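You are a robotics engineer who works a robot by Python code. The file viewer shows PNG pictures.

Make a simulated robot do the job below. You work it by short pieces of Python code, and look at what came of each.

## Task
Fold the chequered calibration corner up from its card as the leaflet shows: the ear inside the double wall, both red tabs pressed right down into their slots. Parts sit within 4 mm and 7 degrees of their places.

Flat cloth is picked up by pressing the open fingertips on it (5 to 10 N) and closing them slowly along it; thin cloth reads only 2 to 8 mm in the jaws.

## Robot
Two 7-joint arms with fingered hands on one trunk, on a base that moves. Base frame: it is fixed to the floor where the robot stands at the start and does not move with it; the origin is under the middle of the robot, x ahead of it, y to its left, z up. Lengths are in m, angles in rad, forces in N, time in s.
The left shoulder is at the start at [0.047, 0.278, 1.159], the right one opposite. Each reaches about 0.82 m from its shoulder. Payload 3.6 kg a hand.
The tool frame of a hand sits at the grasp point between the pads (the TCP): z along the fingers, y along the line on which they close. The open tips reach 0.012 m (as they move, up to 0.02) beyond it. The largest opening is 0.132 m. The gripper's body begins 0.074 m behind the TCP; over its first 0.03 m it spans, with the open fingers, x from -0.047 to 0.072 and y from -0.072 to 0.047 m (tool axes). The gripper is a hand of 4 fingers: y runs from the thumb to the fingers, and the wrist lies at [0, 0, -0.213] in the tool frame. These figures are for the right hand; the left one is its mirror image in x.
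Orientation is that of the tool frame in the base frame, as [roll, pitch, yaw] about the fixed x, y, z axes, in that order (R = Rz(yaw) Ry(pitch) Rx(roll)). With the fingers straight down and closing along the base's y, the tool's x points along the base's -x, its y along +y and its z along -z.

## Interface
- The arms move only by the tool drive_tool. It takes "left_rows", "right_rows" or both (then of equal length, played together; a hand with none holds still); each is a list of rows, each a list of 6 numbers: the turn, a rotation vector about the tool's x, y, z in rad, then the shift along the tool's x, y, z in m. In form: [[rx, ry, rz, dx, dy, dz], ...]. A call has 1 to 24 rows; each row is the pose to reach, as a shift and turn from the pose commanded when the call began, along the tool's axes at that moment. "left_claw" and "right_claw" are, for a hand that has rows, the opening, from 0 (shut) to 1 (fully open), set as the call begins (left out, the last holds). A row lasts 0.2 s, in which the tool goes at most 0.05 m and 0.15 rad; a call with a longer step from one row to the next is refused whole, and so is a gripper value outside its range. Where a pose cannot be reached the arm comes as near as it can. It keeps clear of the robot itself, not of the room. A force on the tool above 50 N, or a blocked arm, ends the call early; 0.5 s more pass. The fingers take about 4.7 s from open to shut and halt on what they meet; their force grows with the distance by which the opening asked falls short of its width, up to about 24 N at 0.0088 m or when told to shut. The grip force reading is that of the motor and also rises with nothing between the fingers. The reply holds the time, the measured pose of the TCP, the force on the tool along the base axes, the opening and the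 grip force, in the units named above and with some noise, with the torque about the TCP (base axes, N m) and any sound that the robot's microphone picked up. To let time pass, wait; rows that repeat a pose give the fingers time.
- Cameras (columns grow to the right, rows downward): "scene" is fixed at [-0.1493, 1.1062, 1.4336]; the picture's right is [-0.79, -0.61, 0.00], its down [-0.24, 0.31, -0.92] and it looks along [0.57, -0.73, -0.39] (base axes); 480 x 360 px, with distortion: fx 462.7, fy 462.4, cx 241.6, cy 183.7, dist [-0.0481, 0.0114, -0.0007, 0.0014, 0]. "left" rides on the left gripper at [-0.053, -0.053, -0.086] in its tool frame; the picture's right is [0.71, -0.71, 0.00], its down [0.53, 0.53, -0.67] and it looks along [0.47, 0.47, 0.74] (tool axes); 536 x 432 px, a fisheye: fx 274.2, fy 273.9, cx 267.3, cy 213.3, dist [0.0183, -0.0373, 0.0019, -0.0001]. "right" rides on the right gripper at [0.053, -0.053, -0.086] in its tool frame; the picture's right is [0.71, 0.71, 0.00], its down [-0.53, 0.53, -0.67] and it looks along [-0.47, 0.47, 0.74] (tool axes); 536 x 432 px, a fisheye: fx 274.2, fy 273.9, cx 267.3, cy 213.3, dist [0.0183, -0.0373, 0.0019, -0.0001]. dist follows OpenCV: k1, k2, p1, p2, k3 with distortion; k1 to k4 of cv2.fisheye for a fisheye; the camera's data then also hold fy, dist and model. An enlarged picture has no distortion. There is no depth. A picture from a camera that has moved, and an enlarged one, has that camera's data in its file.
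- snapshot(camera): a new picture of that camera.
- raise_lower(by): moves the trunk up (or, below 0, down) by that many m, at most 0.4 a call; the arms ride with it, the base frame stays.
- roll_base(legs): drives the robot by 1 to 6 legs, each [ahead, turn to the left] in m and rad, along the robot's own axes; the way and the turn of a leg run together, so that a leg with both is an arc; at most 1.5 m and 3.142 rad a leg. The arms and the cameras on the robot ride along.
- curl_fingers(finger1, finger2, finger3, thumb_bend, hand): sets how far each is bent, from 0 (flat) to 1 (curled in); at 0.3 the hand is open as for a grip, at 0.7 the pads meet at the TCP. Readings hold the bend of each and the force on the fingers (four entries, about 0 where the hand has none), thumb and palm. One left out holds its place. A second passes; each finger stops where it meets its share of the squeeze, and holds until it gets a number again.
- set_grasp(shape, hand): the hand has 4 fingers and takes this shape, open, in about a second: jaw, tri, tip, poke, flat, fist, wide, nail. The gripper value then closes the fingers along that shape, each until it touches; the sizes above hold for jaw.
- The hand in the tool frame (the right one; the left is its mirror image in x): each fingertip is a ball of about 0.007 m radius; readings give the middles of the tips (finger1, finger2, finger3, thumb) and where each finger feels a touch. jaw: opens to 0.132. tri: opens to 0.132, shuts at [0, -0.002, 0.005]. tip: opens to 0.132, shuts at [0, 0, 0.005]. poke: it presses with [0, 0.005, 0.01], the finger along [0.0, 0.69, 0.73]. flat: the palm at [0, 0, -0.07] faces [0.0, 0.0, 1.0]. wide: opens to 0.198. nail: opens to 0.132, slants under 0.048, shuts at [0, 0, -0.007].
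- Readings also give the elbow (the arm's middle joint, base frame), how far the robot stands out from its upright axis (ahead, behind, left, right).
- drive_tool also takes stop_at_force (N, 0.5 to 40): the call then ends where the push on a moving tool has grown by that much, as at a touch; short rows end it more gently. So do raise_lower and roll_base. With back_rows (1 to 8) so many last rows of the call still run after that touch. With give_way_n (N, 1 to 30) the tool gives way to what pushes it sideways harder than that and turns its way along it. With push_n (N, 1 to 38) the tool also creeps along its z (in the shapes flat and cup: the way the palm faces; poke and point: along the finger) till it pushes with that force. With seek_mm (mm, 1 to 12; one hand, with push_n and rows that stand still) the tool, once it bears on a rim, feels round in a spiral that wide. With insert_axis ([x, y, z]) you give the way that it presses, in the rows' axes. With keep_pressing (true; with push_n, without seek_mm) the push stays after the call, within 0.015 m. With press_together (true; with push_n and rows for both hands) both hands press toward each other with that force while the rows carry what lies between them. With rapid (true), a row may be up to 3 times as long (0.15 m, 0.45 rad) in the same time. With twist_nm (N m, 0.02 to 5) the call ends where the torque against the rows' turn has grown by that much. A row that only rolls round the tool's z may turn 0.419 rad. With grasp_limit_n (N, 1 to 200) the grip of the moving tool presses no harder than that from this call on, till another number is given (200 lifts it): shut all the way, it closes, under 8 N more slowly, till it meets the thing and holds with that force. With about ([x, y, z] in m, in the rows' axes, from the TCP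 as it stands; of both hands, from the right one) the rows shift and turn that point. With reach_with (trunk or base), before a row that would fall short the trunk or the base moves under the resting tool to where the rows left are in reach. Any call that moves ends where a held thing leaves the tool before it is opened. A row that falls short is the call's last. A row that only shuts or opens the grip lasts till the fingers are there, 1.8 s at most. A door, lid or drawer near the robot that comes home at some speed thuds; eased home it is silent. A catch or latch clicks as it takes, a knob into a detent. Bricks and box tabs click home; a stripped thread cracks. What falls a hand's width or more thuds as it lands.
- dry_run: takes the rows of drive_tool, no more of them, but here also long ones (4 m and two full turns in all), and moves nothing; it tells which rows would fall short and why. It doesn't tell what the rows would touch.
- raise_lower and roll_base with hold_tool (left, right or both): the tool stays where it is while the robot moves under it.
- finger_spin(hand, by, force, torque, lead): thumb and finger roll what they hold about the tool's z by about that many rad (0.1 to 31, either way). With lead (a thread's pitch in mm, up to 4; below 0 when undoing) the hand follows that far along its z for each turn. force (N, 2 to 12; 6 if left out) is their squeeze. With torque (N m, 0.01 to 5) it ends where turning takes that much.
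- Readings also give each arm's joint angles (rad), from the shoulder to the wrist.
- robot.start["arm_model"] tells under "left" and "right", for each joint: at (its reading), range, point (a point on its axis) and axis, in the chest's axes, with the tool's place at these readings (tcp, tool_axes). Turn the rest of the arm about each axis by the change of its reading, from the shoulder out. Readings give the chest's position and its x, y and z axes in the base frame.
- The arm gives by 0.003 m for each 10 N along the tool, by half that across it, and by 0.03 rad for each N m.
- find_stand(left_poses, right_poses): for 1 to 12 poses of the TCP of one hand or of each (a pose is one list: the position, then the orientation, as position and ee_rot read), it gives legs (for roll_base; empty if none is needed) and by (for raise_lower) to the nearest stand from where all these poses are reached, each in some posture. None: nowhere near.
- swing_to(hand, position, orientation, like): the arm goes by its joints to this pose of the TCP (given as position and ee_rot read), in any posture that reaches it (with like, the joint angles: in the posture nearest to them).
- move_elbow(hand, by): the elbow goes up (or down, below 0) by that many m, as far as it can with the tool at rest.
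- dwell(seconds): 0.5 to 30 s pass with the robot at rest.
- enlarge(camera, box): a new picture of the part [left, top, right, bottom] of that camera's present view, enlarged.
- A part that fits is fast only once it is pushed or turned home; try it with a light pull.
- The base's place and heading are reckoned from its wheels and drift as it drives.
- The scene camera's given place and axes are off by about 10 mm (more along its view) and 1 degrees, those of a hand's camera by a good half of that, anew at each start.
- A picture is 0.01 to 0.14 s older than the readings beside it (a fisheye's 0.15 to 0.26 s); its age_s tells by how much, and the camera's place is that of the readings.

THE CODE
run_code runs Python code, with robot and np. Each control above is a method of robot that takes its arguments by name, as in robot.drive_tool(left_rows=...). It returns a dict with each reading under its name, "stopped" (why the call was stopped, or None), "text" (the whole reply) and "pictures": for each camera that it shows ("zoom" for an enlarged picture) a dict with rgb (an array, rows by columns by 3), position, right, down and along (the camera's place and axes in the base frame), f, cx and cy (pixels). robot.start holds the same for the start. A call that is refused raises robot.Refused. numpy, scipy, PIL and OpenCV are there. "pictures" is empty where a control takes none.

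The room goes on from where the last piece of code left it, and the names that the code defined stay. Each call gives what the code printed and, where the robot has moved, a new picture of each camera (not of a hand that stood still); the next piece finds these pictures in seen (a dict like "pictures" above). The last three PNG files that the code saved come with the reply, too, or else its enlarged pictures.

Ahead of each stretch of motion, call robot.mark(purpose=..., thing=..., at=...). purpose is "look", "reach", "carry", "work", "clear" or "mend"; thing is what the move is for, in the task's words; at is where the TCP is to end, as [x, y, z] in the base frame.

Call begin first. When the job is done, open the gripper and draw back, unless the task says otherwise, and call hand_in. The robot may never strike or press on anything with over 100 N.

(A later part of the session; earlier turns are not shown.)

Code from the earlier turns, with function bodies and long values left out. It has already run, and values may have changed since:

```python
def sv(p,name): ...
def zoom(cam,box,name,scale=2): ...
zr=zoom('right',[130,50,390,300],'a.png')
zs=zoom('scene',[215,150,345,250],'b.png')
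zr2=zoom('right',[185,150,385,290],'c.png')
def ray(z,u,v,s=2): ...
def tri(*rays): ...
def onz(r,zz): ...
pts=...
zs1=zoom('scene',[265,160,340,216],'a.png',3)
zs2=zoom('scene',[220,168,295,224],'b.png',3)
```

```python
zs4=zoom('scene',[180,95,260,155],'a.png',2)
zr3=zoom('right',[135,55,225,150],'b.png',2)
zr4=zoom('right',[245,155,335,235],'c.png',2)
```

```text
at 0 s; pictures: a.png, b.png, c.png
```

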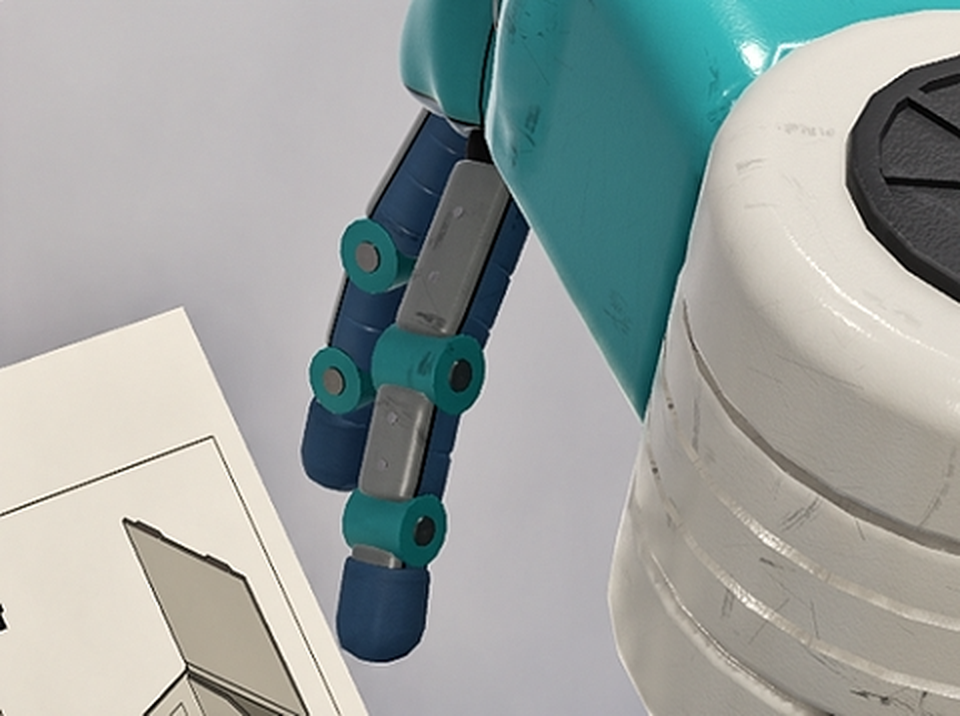

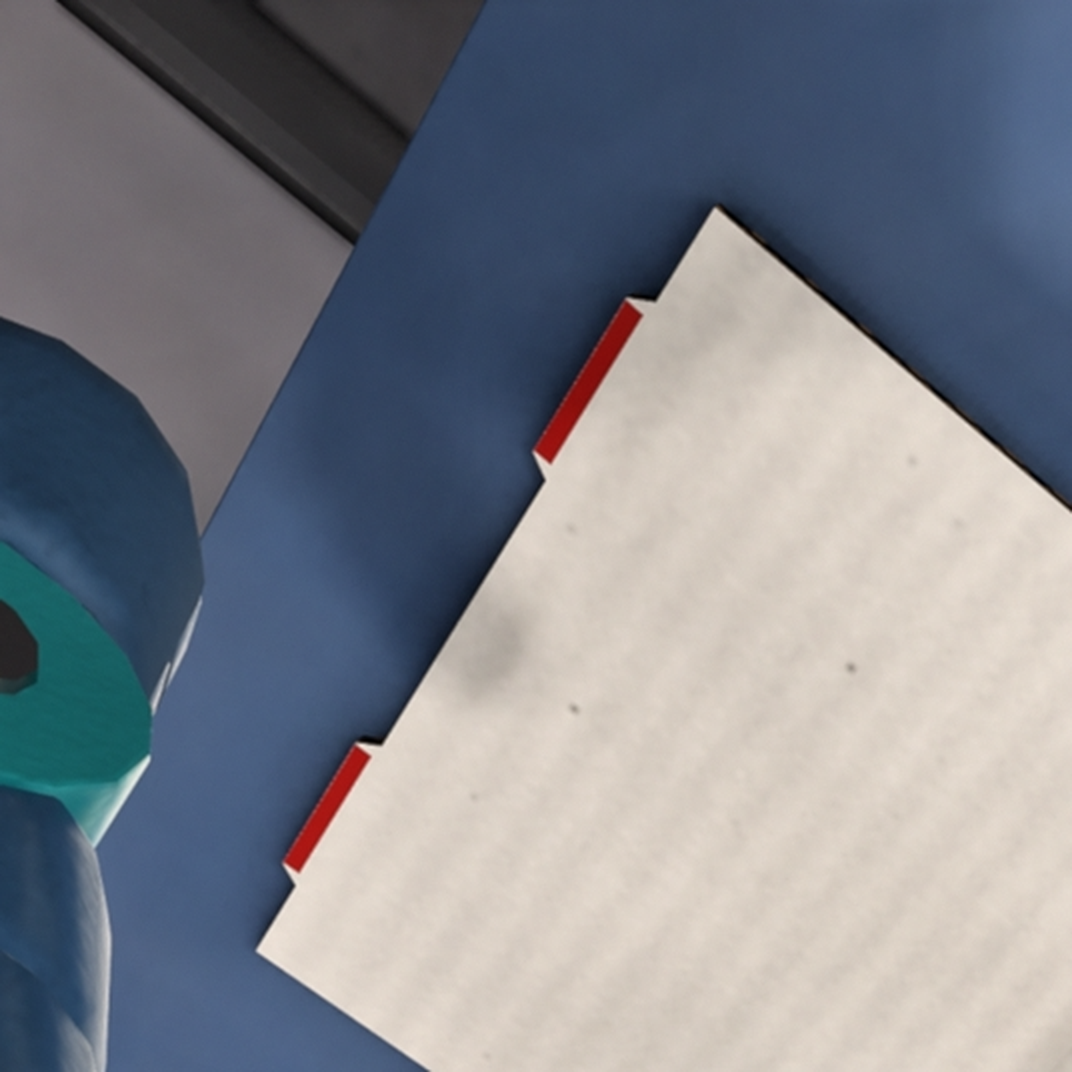

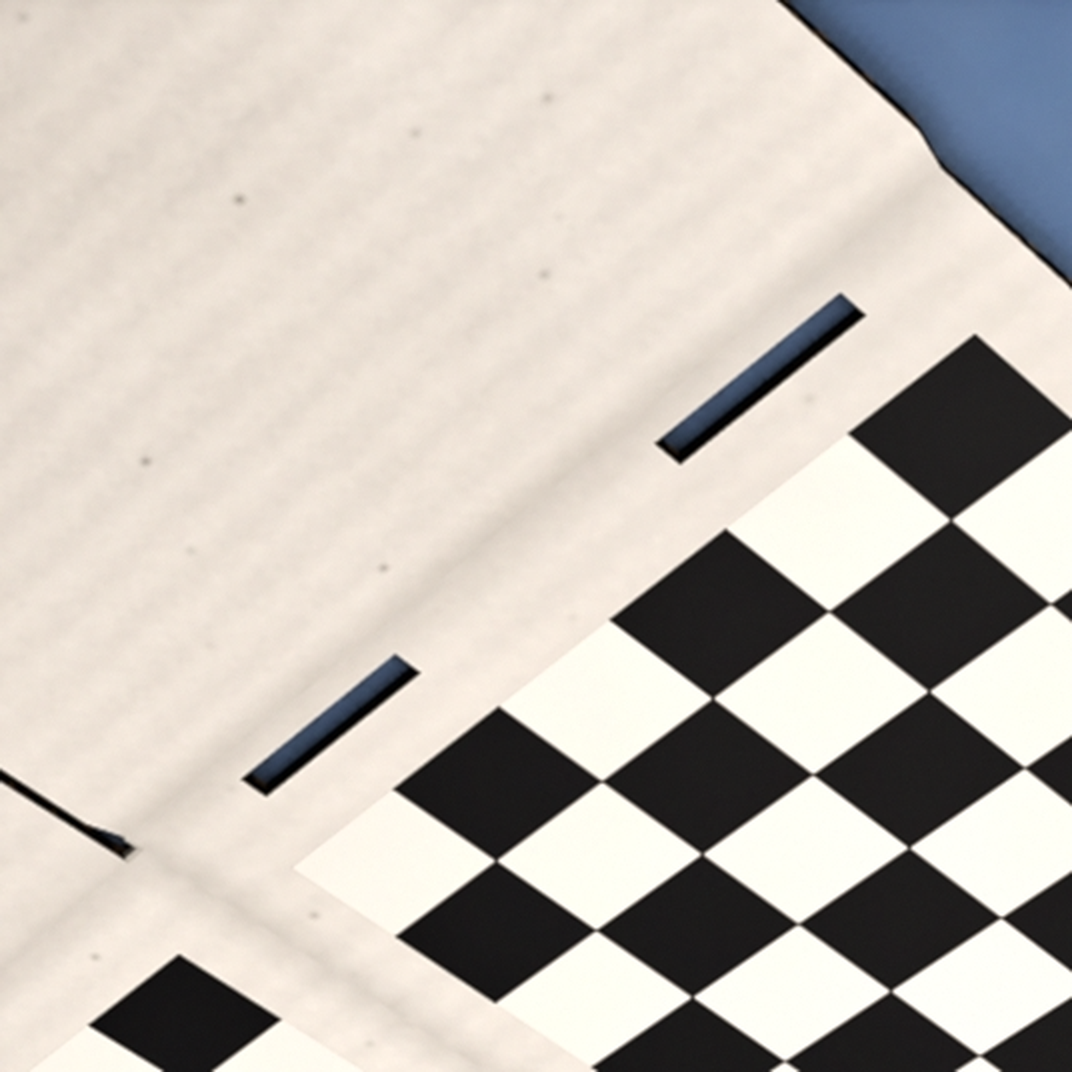

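```python
import cv2
from scipy.spatial.transform import Rotation as Rot
from scipy.optimize import least_squares
def Kof(z): return np.array([[z['f'],0,z['cx']],[0,z['f'],z['cy']],[0,0,1.]])
def Rc(z):
    M=np.array([z['right'],z['down'],z['along']]).T
    u,s,vt=np.linalg.svd(M); return u@vt
def grid_from(z,quad,s,nx=6,ny=6,win=4):
    # quad: pixel (scaled) coords of pattern points dict {(i,j):(u,v)}
    src=np.float32(list(quad.keys())); dst=(np.float32(list(quad.values()))+0.5)/s-0.5
    H,_=cv2.findHomography(src,dst)
    ij=np.float32([[i,j] for i in range(1,nx) for j in range(1,ny)])
    p=cv2.perspectiveTransform(ij[None],H)[0]
    g=cv2.cvtColor(z['rgb'],cv2.COLOR_RGB2GRAY)
    q=cv2.cornerSubPix(g,p.copy().reshape(-1,1,2),(win,win),(-1,-1),(3,50,0.001)).reshape(-1,2)
    return ij,q,np.abs(q-p).max()
# i along +x, j along +y, origin at the near pattern corner by the slots
ijr,qr,e=grid_from(zr2,{(0,0):(738,317),(6,0):(446,547),(6,6):(690,707),(0,6):(977,529)},2);print(e)
ijs,qs,e=grid_from(zs,{(0,0):(613,405),(6,0):(378,336),(6,6):(217,435),(0,6):(466,513)},2,win=3);print(e)
def pnp(z,ij,q,sq=0.02):
    P=np.c_[ij*sq,np.zeros(len(ij))].astype(float)
    ok,rv,tv=cv2.solvePnP(P,q.astype(float),Kof(z),None)
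    pr,_=cv2.projectPoints(P,rv,tv,Kof(z),None)
    R=cv2.Rodrigues(rv)[0]
    return R,tv.ravel(),np.sqrt(((pr.reshape(-1,2)-q)**2).mean())
for z,ij,q in((zr2,ijr,qr),(zs,ijs,qs)):
    R,t,e=pnp(z,ij,q); print(e,Rot.from_matrix(Rc(z)@R).as_euler('xyz',degrees=True),z['position']+Rc(z)@t, Rc(z)@t)
R,t,e=pnp(zr2,ijr,qr)
def cardpt(z,R,t,u,v,s=2,h=0):
    u=(u+0.5)/s-0.5; v=(v+0.5)/s-0.5
    d=R.T@np.array([(u-z['cx'])/z['f'],(v-z['cy'])/z['f'],1]); o=-R.T@t
    return o+d*(h-o[2])/d[2]
Rs,ts,e=pnp(zs,ijs,qs)
for k,(a,b) in pts.items(): print(k,cardpt(zr,R,t,*a)*1000,cardpt(zs,Rs,ts,*b)*1000)
for k,a in {'Afar':(485,851),'s1':(683,299),'s2':(690,307),'s3':(603,364),'s4':(611,372),'s5':(490,455),'s6':(498,462),'s7':(426,507),'s8':(433,514),'leafback':(457,942),'leaf2':(800,737)}.items(): print(k,cardpt(zr2,R,t,*a)*1000)
for a in [(718,206),(657,302),(626,298),(533,452),(546,481),(384,745),(357,743),(283,864),(296,885),(256,949)]: print(cardpt(zr3,R,t,*a)*1000)
for a in [(493,0),(985,548),(248,0),(95,280),(105,803),(560,1020)]: print('table',cardpt(zr,R,t,*a,h=-0.003)*1000)
```

```text
1.0281982
2.6883087
0.03363981275425072 [ 0.0862 -0.0553  2.4516] [0.4668 0.0158 0.8202] [ 0.0919  0.2122 -0.3152]
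0.10809152479828296 [-0.212  -0.3592  2.8739] [0.4816 0.0156 0.8343] [ 0.6309 -1.0906 -0.5993]
floorfree [-10.6374 124.1421   0.    ] [-12.0227 128.1794   0.    ]
innerNear [  -5.9943 -230.7467    0.    ] [  -5.9464 -230.2151    0.    ]
innerFar [ 125.3696 -230.6783    0.    ] [ 124.4585 -229.779     0.    ]
outerNear [ -13.5888 -123.8684    0.    ] [ -13.0561 -122.5427    0.    ]
outerFar [ 132.1418 -124.2296   -0.    ] [ 131.362  -120.9676    0.    ]
foldNear [-11.7041 -20.8003   0.    ] [-13.1325 -22.7474   0.    ]
earFar [216.556 -83.753   0.   ] [215.4999 -83.2365   0.    ]
earCh [228.8122 -59.2975   0.    ] [228.6987 -59.1167   0.    ]
earRoot [232.7759 -17.9186   0.    ] [231.2343 -15.7282   0.    ]
earNear [138.8349 -84.5666   0.    ] [137.564  -83.6544   0.    ]
notch [132.4334 -19.3107   0.    ] [132.5064 -16.6064   0.    ]
c1 [0.0556 0.7569 0.    ] [0.2543 0.8459 0.    ]
c2 [118.3044 120.6179   0.    ] [119.3338 119.5804   0.    ]
Afar [234.7252 129.0842   0.    ]
s1 [  6.8467 -15.3087   0.    ]
s2 [  7.2557 -11.8698   0.    ]
s3 [ 36.7368 -15.2603   0.    ]
s4 [ 37.113  -11.4736   0.    ]
s5 [ 82.9609 -15.4088   0.    ]
s6 [ 83.3117 -11.6805   0.    ]
s7 [111.7517 -15.3698   0.    ]
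s8 [112.4611 -11.7444   0.    ]
leafback [293.3515 168.6094   0.    ]
leaf2 [103.194  163.6909   0.    ]
[  -6.225  -230.4588    0.    ]
[   7.9734 -230.6176    0.    ]
[  10.2102 -233.711     0.    ]
[  34.2012 -233.6468    0.    ]
[  36.2314 -230.6701    0.    ]
[  83.2942 -230.5788    0.    ]
[  85.6216 -233.5374    0.    ]
[ 109.8308 -233.5749    0.    ]
[ 111.6261 -230.7531    0.    ]
[ 125.4007 -230.8124    0.    ]
table [ -71.9585 -211.35     -3.    ]
table [-71.4397  47.0552  -3.    ]
table [ -25.9909 -261.4761   -3.    ]
table [  73.7751 -262.5962   -3.    ]
table [ 319.1635 -153.0489   -3.    ]
table [320.878 167.068  -3.   ]
at 0 s; pictures: none, as the robot has not moved
```

```python
Rw=Rc(zr2)@R; Ow=zr2['position']+Rc(zr2)@t
def w2c(p): return Rw.T@(np.array(p)-Ow)
# baseboard/floor line
for a in [(0,0),(30,5),(172,137)]: print('floorline',onz(ray(zr,*a),0), w2c(onz(ray(zr,*a),0)))
zl=zoom('scene',[60,110,270,300],'a.png',2)
print('leaf front right',cardpt(zs,Rs,ts,183,500,h=-0.003)*1000)
print('spool',cardpt(zs,Rs,ts,178,618,h=0.015)*1000)
zL=zoom('left',[200,0,460,160],'b.png',2)
```

```text
floorline [ 0.823  -0.5485  0.    ] [ 0.331  -0.5803 -0.8196]
floorline [ 0.8059 -0.5259  0.    ] [ 0.3149 -0.557  -0.8197]
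floorline [ 0.8088 -0.3709  0.    ] [ 0.3244 -0.4023 -0.8199]
leaf front right [100.9337 169.6245  -3.    ]
spool [ 29.9602 272.8366  15.    ]
at 0 s; pictures: a.png, b.png
```

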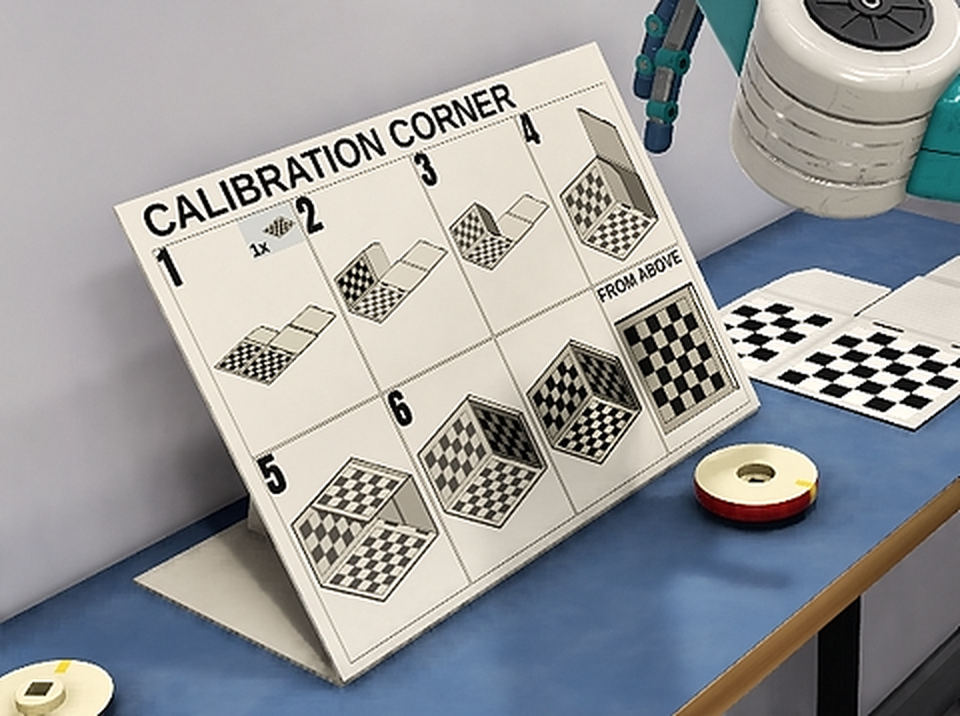

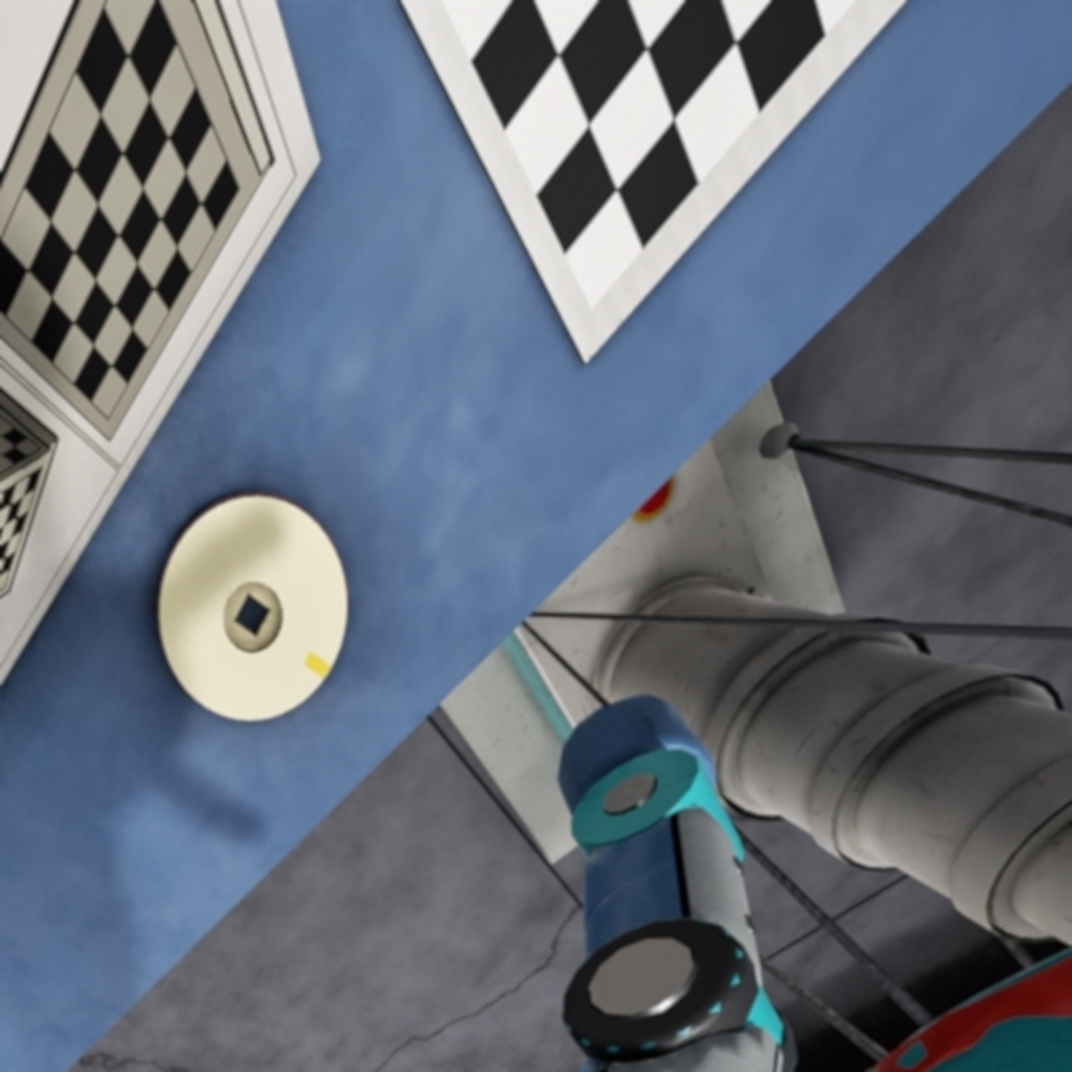

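```python
for (i,j),uv in {(1,5):(618,190),(2,5):(589,122),(1,4):(676,120),(2,4):(647,49),(3,5):(558,55)}.items():
    k=[n for n in range(25) if tuple(ijr[n])==(i,j)][0]
    p,e=tri(ray(zL,*uv),ray(zr2,*qr[k],s=1)); print(i,j,p,e[0]*2000, Ow+Rw@np.array([i*.02,j*.02,0]))
print('leaf',onz(ray(zL,320,160),0.825))
# leaflet top right corner: plane y=0.168 in card frame
def cardray(z,R,t,u,v,s=2):
    u=(u+0.5)/s-0.5; v=(v+0.5)/s-0.5
    d=R.T@np.array([(u-z['cx'])/z['f'],(v-z['cy'])/z['f'],1]); o=-R.T@t
    return o,d/np.linalg.norm(d)
o,d=cardray(zl,Rs,ts,595,42); print('leaf top',o+d*(0.168-o[1])/d[1])
print('leaf bl',cardpt(zl,Rs,ts,343,685,h=-0.003))
S=robot.start
def pose(h,r=None):
    r=r or S
    return np.array(r[h+'_position']),Rot.from_euler('xyz',r[h+'_ee_rot']).as_matrix()
def row(p0,R0,p,R1):
    return list(Rot.from_matrix(R0.T@R1).as_rotvec())+list(R0.T@(np.array(p)-p0))
def frame(z,y):
    z=np.array(z,float);z/=np.linalg.norm(z);y=np.array(y,float);y-=z*(y@z);y/=np.linalg.norm(y)
    return np.array([np.cross(y,z),y,z]).T
p0,R0=pose('right')
r=robot.dry_run(right_rows=[row(p0,R0,[0.715,0.05,0.83],frame([0,0,-1],[-1,0,0]))]); print(r)
p0,R0=pose('left')
r=robot.dry_run(left_rows=[row(p0,R0,[0.49,0.11,0.83],frame([0.5,-0.5,-0.7],[0,1,0]))]); print(r['text'])
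```

```text
1 5 [0.4775 0.1206 0.8183] 12.142141817820766 [0.4825 0.1166 0.8204]
2 5 [0.4978 0.1213 0.8181] 11.471221569127682 [0.5025 0.1174 0.8204]
1 4 [0.4781 0.1004 0.8183] 12.432348283188611 [0.4834 0.0966 0.8203]
2 4 [0.4984 0.1014 0.8178] 12.167341503308263 [0.5033 0.0975 0.8204]
3 5 [0.5176 0.1222 0.8179] 12.177533820317946 [0.5225 0.1183 0.8204]
leaf [0.5495 0.1935 0.825 ]
leaf top [0.2517 0.168  0.2613]
leaf bl [ 0.1014  0.5842 -0.003 ]
{'stopped': None, 'text': 'right hand would fall short: row 1 (row 1: the arm is stretched; short by 0.166 m and 0.646 rad; no clear posture reaches the last pose from here; it does with the base 0.2 m ahead and 0.0 to the left and the trunk moved by -0.15; with reach_with the robot looks for a place from which the rows are in reach)\nright fingertips at the last pose, as now bent (base frame): [[0.714, -0.023, 0.827], [0.642, 0.049, 0.827], [0.714, 0.121, 0.827], [0.787, 0.049, 0.827]]', 'right hand would fall short': 'row 1 (row 1: the arm is stretched; short by 0.166 m and 0.646 rad; no clear posture reaches the last pose from here; it does with the base 0.2 m ahead and 0.0 to the left and the trunk moved by -0.15; with reach_with the robot looks for a place from which the rows are in reach)', 'right fingertips at the last pose, as now bent (base frame)': [[0.714, -0.023, 0.827], [0.642, 0.049, 0.827], [0.714, 0.121, 0.827], [0.787, 0.049, 0.827]], 'pictures': {}}
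every row is in reach
left fingertips at the last pose, as now bent (base frame): [[0.55, 0.107, 0.87], [0.512, 0.17, 0.798], [0.432, 0.107, 0.785], [0.47, 0.044, 0.857]]
at 0 s; pictures: scene
```

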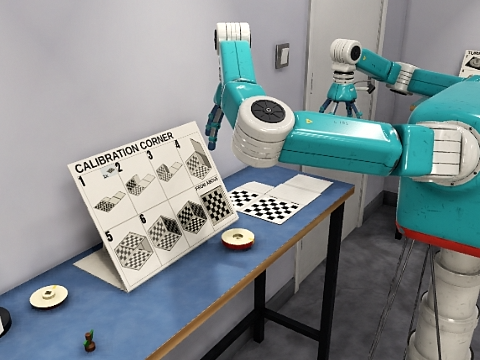

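```python
zb=zoom('right',[250,0,480,150],'a.png',2)
zsb=zoom('scene',[220,165,480,360],'b.png',2)
zLb=zoom('left',[320,0,536,220],'c.png',2)
```

```text
at 0 s; pictures: a.png, b.png, c.png
```

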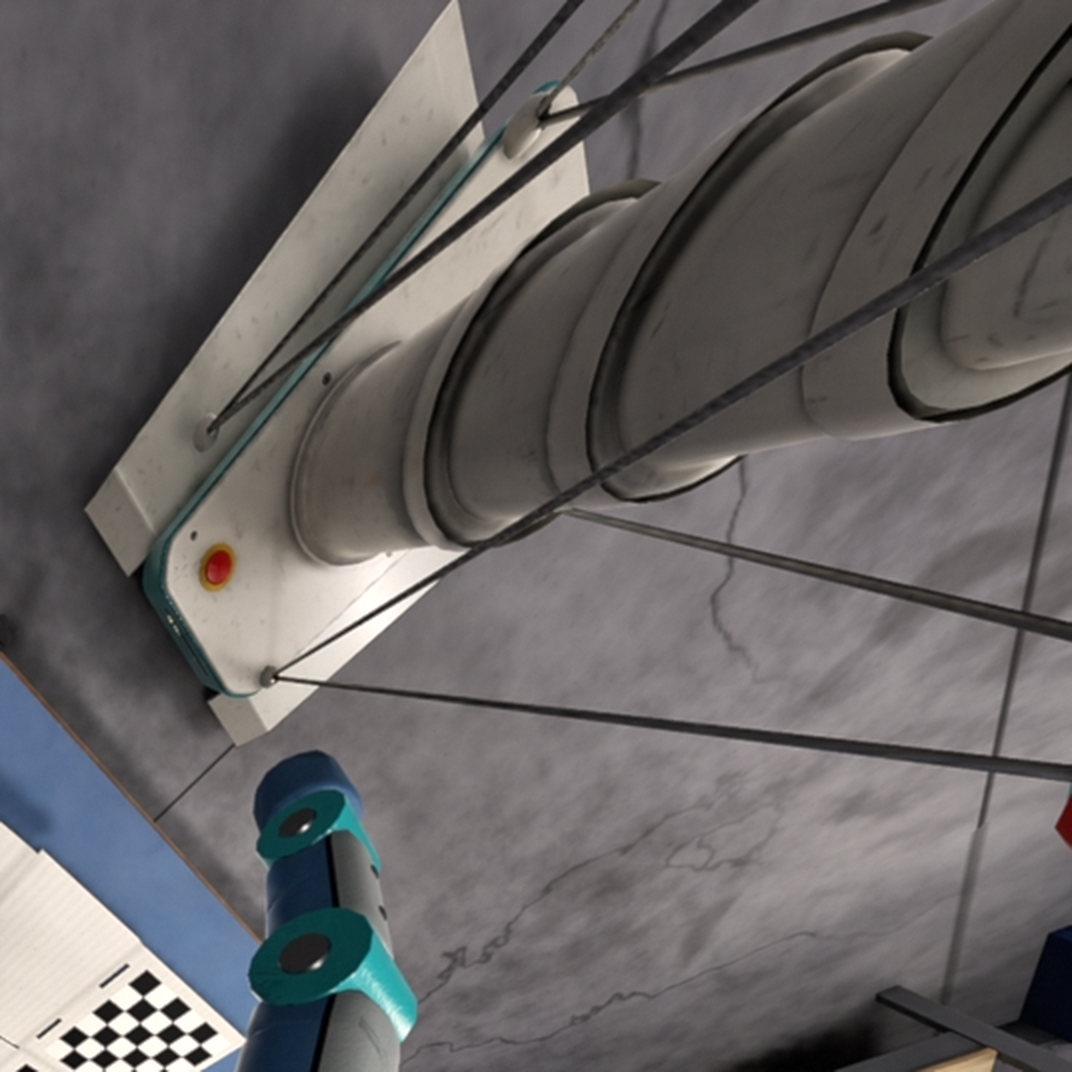

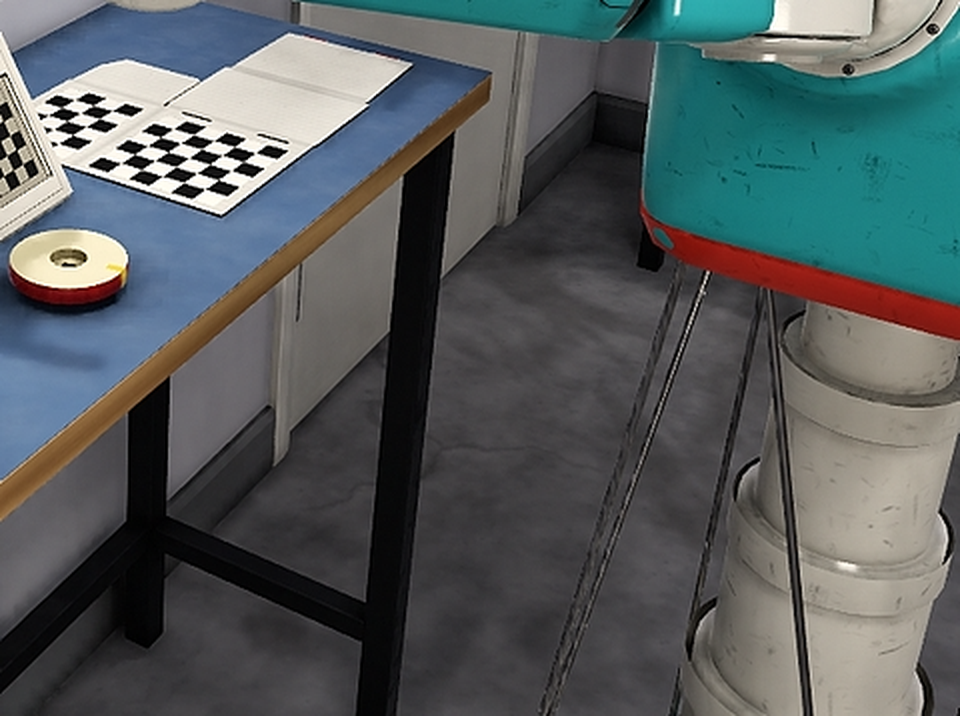

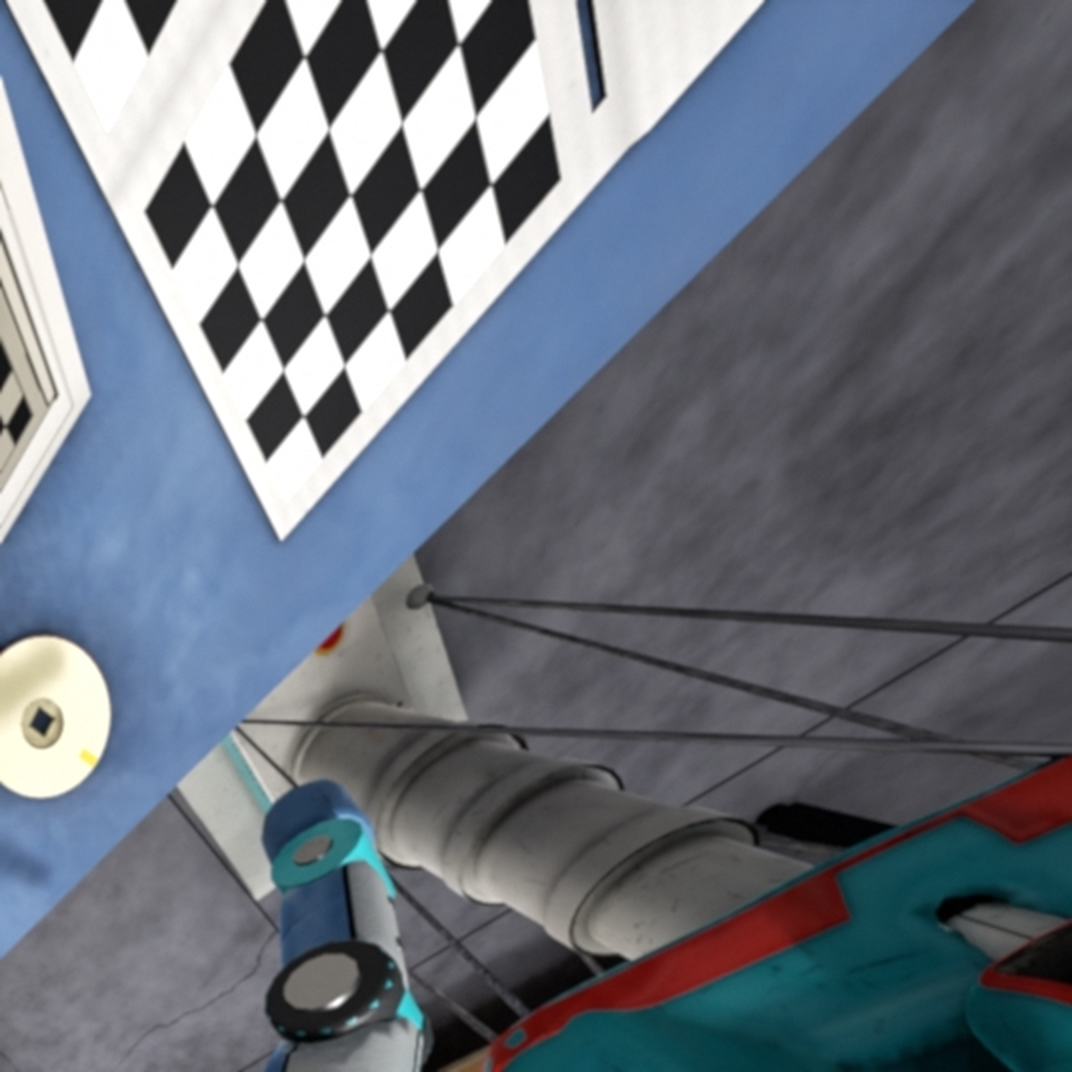

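```python
for uv,h in [((85,511),0.15),((117,470),0.19),((238,745),0.15),((455,0),0.19)]: print(onz(ray(zb,*uv),h))
for uv in [(449,200),(404,200),(455,140)]:
    o,d=cardray(zsb,Rs,ts,*uv)
    print([ (Ow+Rw@(o+d*(y-o[1])/d[1])).round(3) for y in (-0.19,-0.21,-0.24)])
print('corner',Ow+Rw@cardpt(zsb,Rs,ts,492,73,h=-0.003))
AM=S['arm_model']
def chest(r): return np.array(r['chest position']),np.array(r['chest axes']).T
def fk(h,q,ch):
    m=AM[h]; Rr=np.eye(3); tt=np.zeros(3); P=[]
    for i in range(7):
        a=np.array(m['axis'][i]);a/=np.linalg.norm(a);p=np.array(m['point'][i])
        P.append(Rr@p+tt)
        Ri=Rot.from_rotvec(a*(q[i]-m['at'][i])).as_matrix()
        tt=tt+Rr@(p-Ri@p); Rr=Rr@Ri
    c,C=ch
    return c+C@(Rr@np.array(m['tcp'])+tt), C@Rr@np.array(m['tool_axes']).T, np.array([c+C@p for p in P])
print(fk('right',S['right_joint angles'],chest(S))[:2])
def ik(h,p,Rt,q0,ch):
    lo,hi=np.array(AM[h]['range']).T; q0=np.clip(q0,lo+0.03,hi-0.03)
    def f(q):
        pp,RR,_=fk(h,q,ch)
        return np.r_[(pp-p)*10,Rot.from_matrix(Rt.T@RR).as_rotvec()*2,(q-q0)*0.02]
    s=least_squares(f,q0,bounds=(lo+0.02,hi-0.02))
    return s.x,np.linalg.norm(s.fun[:3])/10,np.linalg.norm(s.fun[3:6])/2
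def chest_at(dx,dy,th,dz):
    c,C=chest(S); Z=Rot.from_euler('z',th).as_matrix()
    return Z@c+np.array([dx,dy,dz]),Z@C
for st in [(0.14,0,0,0),(0.14,0,0,-0.08),(0.12,0.015,0.25,-0.05),(0.10,0.02,0.35,0),(0.10,0.02,0.35,-0.08)]:
    ch=chest_at(*st); print(st)
    for zz in ([0,0,-1],[0,0.35,-1],[0,0.7,-1],[0.2,0.35,-1]):
        print('  ',zz,ik('right',np.array([0.71,0.05,0.83]),frame(zz,[-1,0,0]),S['right_joint angles'],ch))
```

```text
[ 0.2633 -0.2157  0.15  ]
[ 0.215  -0.2128  0.19  ]
[0.2586 0.1921 0.15  ]
[-0.1755 -0.2149  0.19  ]
[array([ 0.406, -0.177,  0.714]), array([ 0.415, -0.196,  0.703]), array([ 0.427, -0.226,  0.686])]
[array([ 0.45 , -0.175,  0.7  ]), array([ 0.459, -0.195,  0.689]), array([ 0.473, -0.224,  0.672])]
[array([ 0.406, -0.177,  0.774]), array([ 0.415, -0.197,  0.764]), array([ 0.427, -0.226,  0.749])]
corner [ 0.4063 -0.2456  0.8167]
(array([ 0.4277, -0.1429,  1.0488]), array([[-1.    , -0.    ,  0.0003],
       [-0.    ,  1.    , -0.0005],
       [-0.0003, -0.0005, -1.    ]]))
(0.14, 0, 0, 0)
   [0, 0, -1] (array([ 1.5287, -0.1876, -1.2397,  0.2008, -1.7124,  1.3318,  0.6668]), np.float64(0.01173558774972444), np.float64(0.06040446042382351))
   [0, 0.35, -1] (array([ 1.3805,  0.0207, -1.0505,  0.504 , -1.6854,  1.2381,  0.6461]), np.float64(0.00024320041306502378), np.float64(0.0011812676847917302))
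   [0, 0.7, -1] (array([ 1.2184,  0.1492, -0.9174,  0.7195, -1.6211,  1.129 ,  0.5718]), np.float64(0.00013348996923903667), np.float64(0.000670689375693798))
   [0.2, 0.35, -1] (array([ 1.3217,  0.1855, -1.1931,  0.9245, -1.8337,  1.085 ,  0.985 ]), np.float64(8.449194610669585e-05), np.float64(0.0004111689885505042))
(0.14, 0, 0, -0.08)
   [0, 0, -1] (array([ 1.665 , -0.1524, -1.1699,  0.206 , -1.6919,  1.483 ,  0.6658]), np.float64(0.0066589833607589395), np.float64(0.03521480141953312))
   [0, 0.35, -1] (array([ 1.4629,  0.1276, -1.0118,  0.6983, -1.6676,  1.3669,  0.7816]), np.float64(0.0001336316177149001), np.float64(0.0006841004409894659))
   [0, 0.7, -1] (array([ 1.2981,  0.2375, -0.8821,  0.8924, -1.6155,  1.237 ,  0.7314]), np.float64(8.923133471019218e-05), np.float64(0.0004891793250129602))
   [0.2, 0.35, -1] (array([ 1.4201,  0.2553, -1.1188,  1.0387, -1.7979,  1.224 ,  1.048 ]), np.float64(6.67344821440441e-05), np.float64(0.00035204955843252196))
(0.12, 0.015, 0.25, -0.05)
   [0, 0, -1] (array([ 1.3936,  0.4   , -1.1613,  0.939 , -1.7574,  1.5394,  1.0351]), np.float64(7.478212847570259e-05), np.float64(0.0003963741897097287))
   [0, 0.35, -1] (array([ 1.2176,  0.5687, -0.9937,  1.1831, -1.71  ,  1.3345,  1.0111]), np.float64(4.974240489917529e-05), np.float64(0.00030810986010261856))
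   [0, 0.7, -1] (array([ 1.0457,  0.6269, -0.8296,  1.2777, -1.6506,  1.1797,  0.8956]), np.float64(4.5431223732713196e-05), np.float64(0.00034155995519688693))
   [0.2, 0.35, -1] (array([ 1.2249,  0.6548, -1.1077,  1.4001, -1.8609,  1.1918,  1.2358]), np.float64(3.5857088447449396e-05), np.float64(0.00025111812826855386))
(0.1, 0.02, 0.35, 0)
   [0, 0, -1] (array([ 1.2754,  0.5165, -1.1763,  0.9839, -1.7823,  1.4564,  1.0416]), np.float64(6.737816527001571e-05), np.float64(0.00035841121056223133))
   [0, 0.35, -1] (array([ 1.0954,  0.673 , -0.9958,  1.1971, -1.7247,  1.2443,  0.9811]), np.float64(4.863871895720427e-05), np.float64(0.0003171532354809843))
   [0, 0.7, -1] (array([ 0.9165,  0.7131, -0.8068,  1.264 , -1.6473,  1.0983,  0.8259]), np.float64(4.7194768265590145e-05), np.float64(0.00037431677947632043))
   [0.2, 0.35, -1] (array([ 1.1099,  0.7614, -1.129 ,  1.4091, -1.8903,  1.0868,  1.2305]), np.float64(3.5824975158938016e-05), np.float64(0.00026984223320553795))
(0.1, 0.02, 0.35, -0.08)
   [0, 0, -1] (array([ 1.3688,  0.5836, -1.1098,  1.0737, -1.7356,  1.6   ,  1.0815]), np.float64(5.7282801514851944e-05), np.float64(0.0003169432338482846))
   [0, 0.35, -1] (array([ 1.1824,  0.7318, -0.921 ,  1.284 , -1.6829,  1.3895,  1.0491]), np.float64(4.1201428723401514e-05), np.float64(0.0002787443148418967))
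   [0, 0.7, -1] (array([ 0.9981,  0.778 , -0.7399,  1.3712, -1.6237,  1.2289,  0.9415]), np.float64(3.836700798256087e-05), np.float64(0.0003181363176356163))
   [0.2, 0.35, -1] (array([ 1.1895,  0.8162, -1.0264,  1.491 , -1.8289,  1.249 ,  1.2537]), np.float64(3.098155020196363e-05), np.float64(0.00024069959473025092))
at 0 s; pictures: none, as the robot has not moved
```

```python
robot.mark(purpose='reach',thing='calibration corner card',at=[0.549,0.006,1.048])
r=robot.roll_base(legs=[[0.10,0.30]]); print(r['stopped'])
r=robot.set_grasp(shape='nail',hand='right'); print(r['text']); L=r
```

```text
None
t: 2.7
left_position: [0.4471, 0.452, 1.1166]
left_ee_rot: [-3.141, -0.003, -2.839]
left_force: [-0.3, 0.9, 0.5]
left_moment: [0.02, -0.03, -0.02]
left_width: 0.1321
left_finger_force: 0.0
left_shape: jaw
left_bend: [0.3, 0.3, 0.3, 0.3]
left_finger forces: [0.0, 0.0, 0.0, 0.1, 0.0, 0.1]
left_fingertips: [[-0.073, -0.0001, 0.0056], [-0.0003, 0.0728, 0.0051], [0.0725, -0.0003, 0.0044], [0.0007, -0.0737, 0.0047]]
left_joint angles: [1.426, 1.166, -0.805, 1.627, -1.417, 1.998, -0.75]
left_elbow: [0.2044, 0.5571, 1.2084]
right_position: [0.55, -0.0067, 1.0483]
right_ee_rot: [3.141, -0.001, -2.839]
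right_force: [-0.6, -1.1, 0.7]
right_moment: [-0.01, -0.03, -0.03]
right_width: 0.1322
right_finger_force: 0.0
right_shape: nail
right_bend: [0.09, 0.3, 0.09, 0.22]
right_finger forces: [0.0, 0.1, 0.0, 0.0, 0.0, 0.0]
right_fingertips: [[0.093, 0.0004, -0.0067], [-0.0006, 0.0726, 0.0053], [-0.093, 0.0001, -0.0061], [0.0001, -0.0729, 0.0055]]
right_joint angles: [1.417, 0.757, -0.859, 1.812, -1.508, 1.929, 2.908]
right_elbow: [0.5372, -0.2768, 1.1634]
trunk travel left (down, up): [-0.42, 0.256]
robot x, y, heading: [0.098, 0.0017, 0.304]
stands out: [0.547, 0.258, 0.568, 0.466]
chest position: [0.1042, 0.0056, 1.1415]
chest axes: [[0.9542, 0.2976, -0.0312], [-0.2977, 0.9547, 0.0], [0.0298, 0.0093, 0.9995]]
at 3 s; pictures: scene, right, left
```

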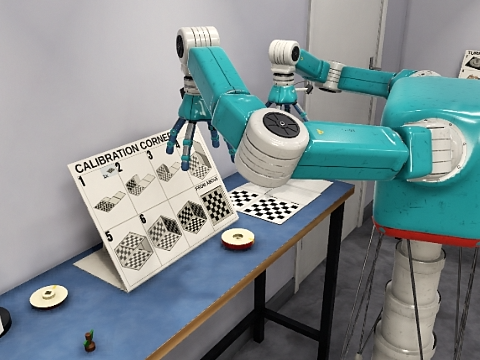

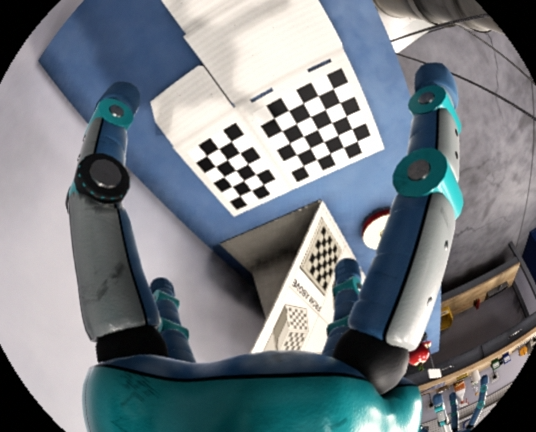

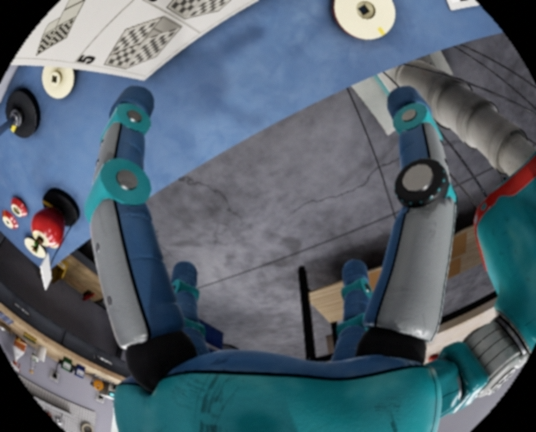

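```python
def proj(z,P):
    P=np.atleast_2d(P); c=(P-z['position'])@Rc(z)
    return np.c_[z['cx']+z['f']*c[:,0]/c[:,2],z['cy']+z['f']*c[:,1]/c[:,2]]
IJ=np.float32([[i,j] for i in range(1,6) for j in range(1,6)])
def findboard(z,Rw_,Ow_):
    g=cv2.cvtColor(z['rgb'],cv2.COLOR_RGB2GRAY)
    ok,c=cv2.findChessboardCornersSB(g,(5,5),cv2.CALIB_CB_EXHAUSTIVE|cv2.CALIB_CB_ACCURACY)
    if not ok: return None
    c=c.reshape(5,5,2); pr=proj(z,Ow_+(Rw_@np.c_[IJ*.02,np.zeros(25)].T).T)
    c=min([np.rot90(x,k).reshape(-1,2) for x in (c,c.transpose(1,0,2)) for k in range(4)],key=lambda x:((x-pr)**2).sum())
    return pnp(z,IJ,c)
z=zoom('right',[140,20,400,240],'a.png',2)
R1,t1,e=findboard(z,Rw,Ow)
print(e,Rot.from_matrix(Rc(z)@R1).as_euler('xyz',degrees=True),z['position']+Rc(z)@t1)
OBS={'right':[(z['position'],Rc(z),R1,t1)],'left':[]}
Ow=z['position']+Rc(z)@t1; yaw=Rot.from_matrix(Rc(z)@R1).as_euler('xyz')[2]; Rw=Rot.from_euler('z',yaw).as_matrix()
def C(x,y,zz): return Ow+Rw@np.array([x,y,zz])/1000
def Ci(p): return Rw.T@(np.array(p)-Ow)*1000
def frame_cam(h,z,camdir):
    z=np.array(z,float);z/=np.linalg.norm(z);c=np.array(camdir,float);c-=z*(c@z);c/=np.linalg.norm(c)
    ct=np.array([1 if h=='right' else -1,-1,0])/2**.5; zt=np.array([0,0,1.])
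    return np.array([c,np.cross(z,c),z]).T@np.array([ct,np.cross(zt,ct),zt])
RL=Rw@frame_cam('left',[0.5,-0.5,-0.707],[-1,-1,0])
print(RL, Rot.from_matrix(pose('left',L)[1].T@RL).magnitude())
q,e1,e2=ik('left',C(30,90,7),RL,L['left_joint angles'],chest(L)); print(q,e1,e2,fk('left',q,chest(L))[2])
RR=Rw@frame([0,0,-1],[-1,0,0])
q,e1,e2=ik('right',C(225,40,0),RR,L['right_joint angles'],chest(L)); print(q,e1,e2,fk('right',q,chest(L))[2])
```

```text
11.786029973114417 [-30.0238  -5.5925   0.9457] [ 0.4668 -0.0266  0.963 ]
[[ 0.1324  0.851   0.5082]
 [ 0.8558  0.1605 -0.4917]
 [-0.5     0.5    -0.7071]] 1.969867632795737
[ 1.2851  0.582  -1.1721  2.099  -2.2537  1.0754 -1.5974] 1.674475356123409e-05 0.00017922720026266893 [[0.0583 0.2161 1.1424]
 [0.0582 0.2828 1.1556]
 [0.1304 0.3392 1.1365]
 [0.3169 0.4479 1.0923]
 [0.3588 0.361  1.098 ]
 [0.3872 0.1686 1.1206]
 [0.4151 0.1415 1.0817]]
[ 1.4377  0.5975 -1.0674  1.1394 -1.6996  1.6962  1.0882] 5.2269473358566385e-05 0.00029441880037239446 [[ 0.1861 -0.1937  1.1424]
 [ 0.2243 -0.2476  1.1585]
 [ 0.3177 -0.2496  1.1525]
 [ 0.5365 -0.2256  1.1435]
 [ 0.6037 -0.1564  1.1514]
 [ 0.6911  0.017   1.1759]
 [ 0.6911  0.0171  1.1209]]
at 3 s; pictures: a.png
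```

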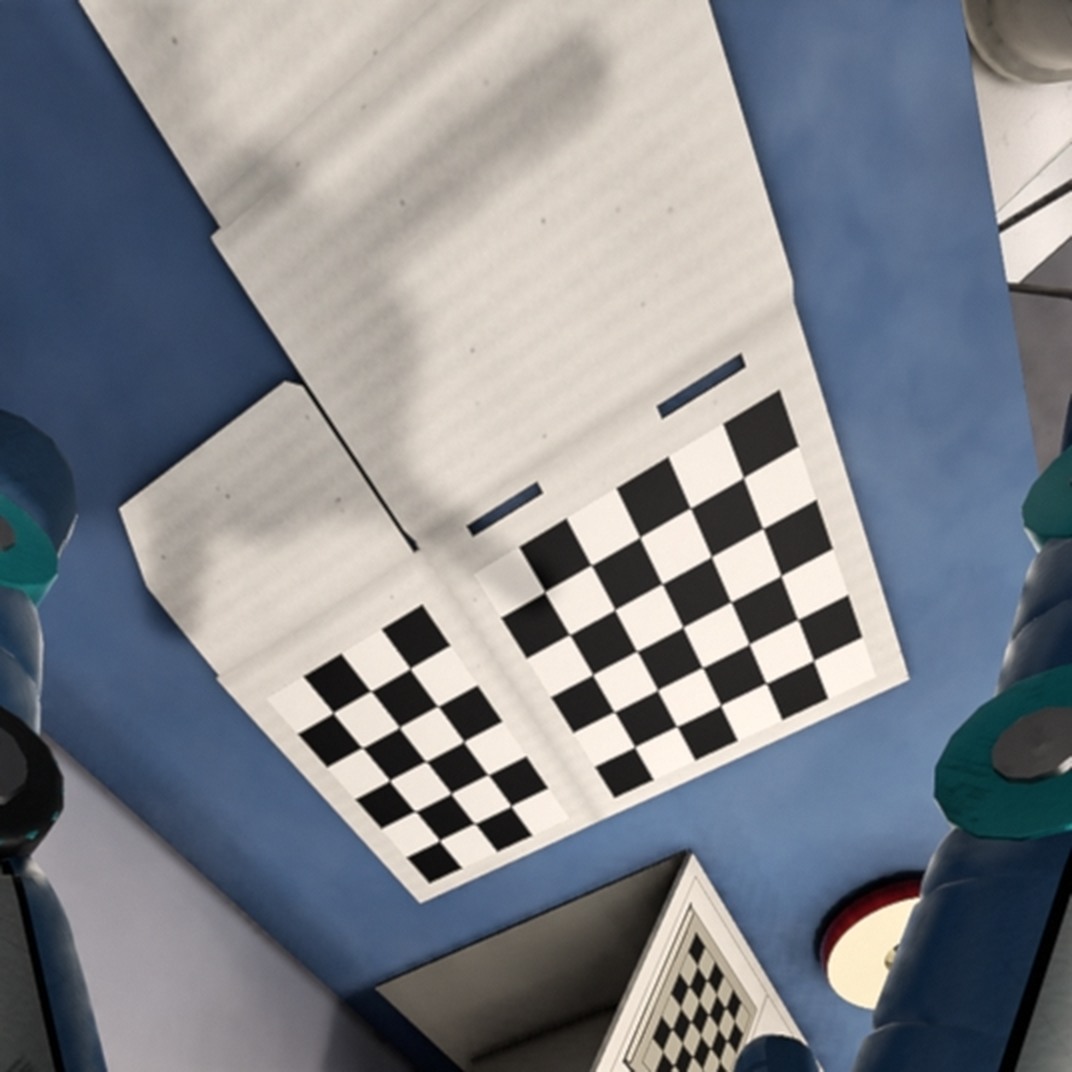

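```python
from scipy.ndimage import map_coordinates
def xscore(g,z,P,ex,ey,r=0.004):
    # contrast of the four quadrants round each 3D corner
    v=[]
    for a,b in((1,1),(-1,-1),(1,-1),(-1,1)):
        uv=proj(z,P+r*(a*ex+b*ey)); v.append(map_coordinates(g,[uv[:,1],uv[:,0]],order=1,cval=128))
    return np.array(v)
def findboard(z,Rw_,Ow_,rng=0.012,yaws=(0,),verbose=True):
    g8=cv2.cvtColor(z['rgb'],cv2.COLOR_RGB2GRAY); g=g8.astype(float)
    P0=np.c_[IJ*.02,np.zeros(25)]; sg=np.where((IJ.sum(1)%2)==0,1,-1)
    best=None
    for ya in yaws:
      Rr=Rw_@Rot.from_euler('z',ya).as_matrix(); c=np.array([.06,.06,0])
      for dx in np.arange(-rng,rng+1e-6,0.002):
        for dy in np.arange(-rng,rng+1e-6,0.002):
            P=Ow_+Rw_@c+(Rr@(P0-c+[dx,dy,0]).T).T
            s=0
            for rr in (0.0015,0.004):
                v=xscore(g,z,P,Rr[:,0],Rr[:,1],rr); s+=(sg*(v[2]+v[3]-v[0]-v[1])).sum()
            if best is None or s>best[0]: best=(s,P,Rr)
    s,P,Rr=best
    v=xscore(g,z,P,Rr[:,0],Rr[:,1],0.005)
    good=np.where(sg>0,np.minimum(v[2],v[3])-np.maximum(v[0],v[1]),np.minimum(v[0],v[1])-np.maximum(v[2],v[3]))>45
    p=proj(z,P).astype(np.float32); H,W=g.shape
    good&=(p[:,0]>6)&(p[:,0]<W-7)&(p[:,1]>6)&(p[:,1]<H-7)
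    if good.sum()<5: print('few corners',good.sum()); return None
    q=cv2.cornerSubPix(g8,p[good].reshape(-1,1,2).copy(),(4,4),(-1,-1),(3,50,0.001)).reshape(-1,2); ij=IJ[good]
    while True:
        R1,t1,e=pnp(z,ij,q)
        c=(R1@np.c_[ij*.02,np.zeros(len(ij))].T).T+t1; er=np.linalg.norm(np.c_[z['cx']+z['f']*c[:,0]/c[:,2],z['cy']+z['f']*c[:,1]/c[:,2]]-q,axis=1)
        if er.max()<0.5 or len(q)<=5: break
        k=np.arange(len(q))!=er.argmax(); q=q[k];ij=ij[k]
    if verbose: print('n',len(q),'err %.2f'%e,Rot.from_matrix(Rc(z)@R1).as_euler('xyz',degrees=True),z['position']+Rc(z)@t1)
    return R1,t1,e
Rw=Rot.from_euler('z',2.45,degrees=True).as_matrix(); Ow=np.array([0.4668,0.0158,0.8202])
R1,t1,e=findboard(z,Rw,Ow,rng=0.016)
OBS={'right':[(z['position'],Rc(z),R1,t1)],'left':[]}
Ow=z['position']+Rc(z)@t1; yaw=Rot.from_matrix(Rc(z)@R1).as_euler('xyz')[2]; Rw=Rot.from_euler('z',yaw).as_matrix()
for uv in [(420,903),(216,679),(909,680),(378,988),(690,851)]: print(cardpt(z,R1,t1,*uv)*1000)
RL=Rw@frame_cam('left',[0.5,-0.5,-0.707],[-1,-1,0])
q,e1,e2=ik('left',C(30,90,7),RL,L['left_joint angles'],chest(L)); print(q,e1,e2,fk('left',q,chest(L))[2])
RR=Rw@frame([0,0,-1],[-1,0,0])
q,e1,e2=ik('right',C(225,40,0),RR,L['right_joint angles'],chest(L)); print(q,e1,e2,fk('right',q,chest(L))[2])
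```

```text
n 25 err 0.04 [-0.0526 -0.118   2.8225] [0.4654 0.0202 0.8198]
[234.4521 128.1817   0.    ]
[234.4241 -17.1164   0.    ]
[-11.3325 128.605    0.    ]
[292.3204 169.3879   0.    ]
[102.0944 166.8167   0.    ]
[ 1.0117  0.6437 -1.3607  1.9981 -2.5658  0.8256 -1.6322] 2.1803767101901244e-05 0.00024859828283631925 [[0.0583 0.2161 1.1424]
 [0.0554 0.2835 1.1509]
 [0.1127 0.3473 1.1133]
 [0.2644 0.4752 1.0174]
 [0.3174 0.3975 0.995 ]
 [0.3794 0.2126 0.9774]
 [0.4082 0.1865 0.9384]]
[ 1.3329  0.3131 -1.2057  0.7855 -1.7873  1.428   0.9628] 0.00010302337325057755 0.0005232315922419875 [[ 0.1861 -0.1937  1.1424]
 [ 0.2241 -0.2483  1.1565]
 [ 0.3126 -0.2288  1.133 ]
 [ 0.5131 -0.1547  1.0797]
 [ 0.5852 -0.0932  1.0605]
 [ 0.688   0.0711  1.0327]
 [ 0.688   0.0711  0.9777]]
at 3 s; pictures: none, as the robot has not moved
```

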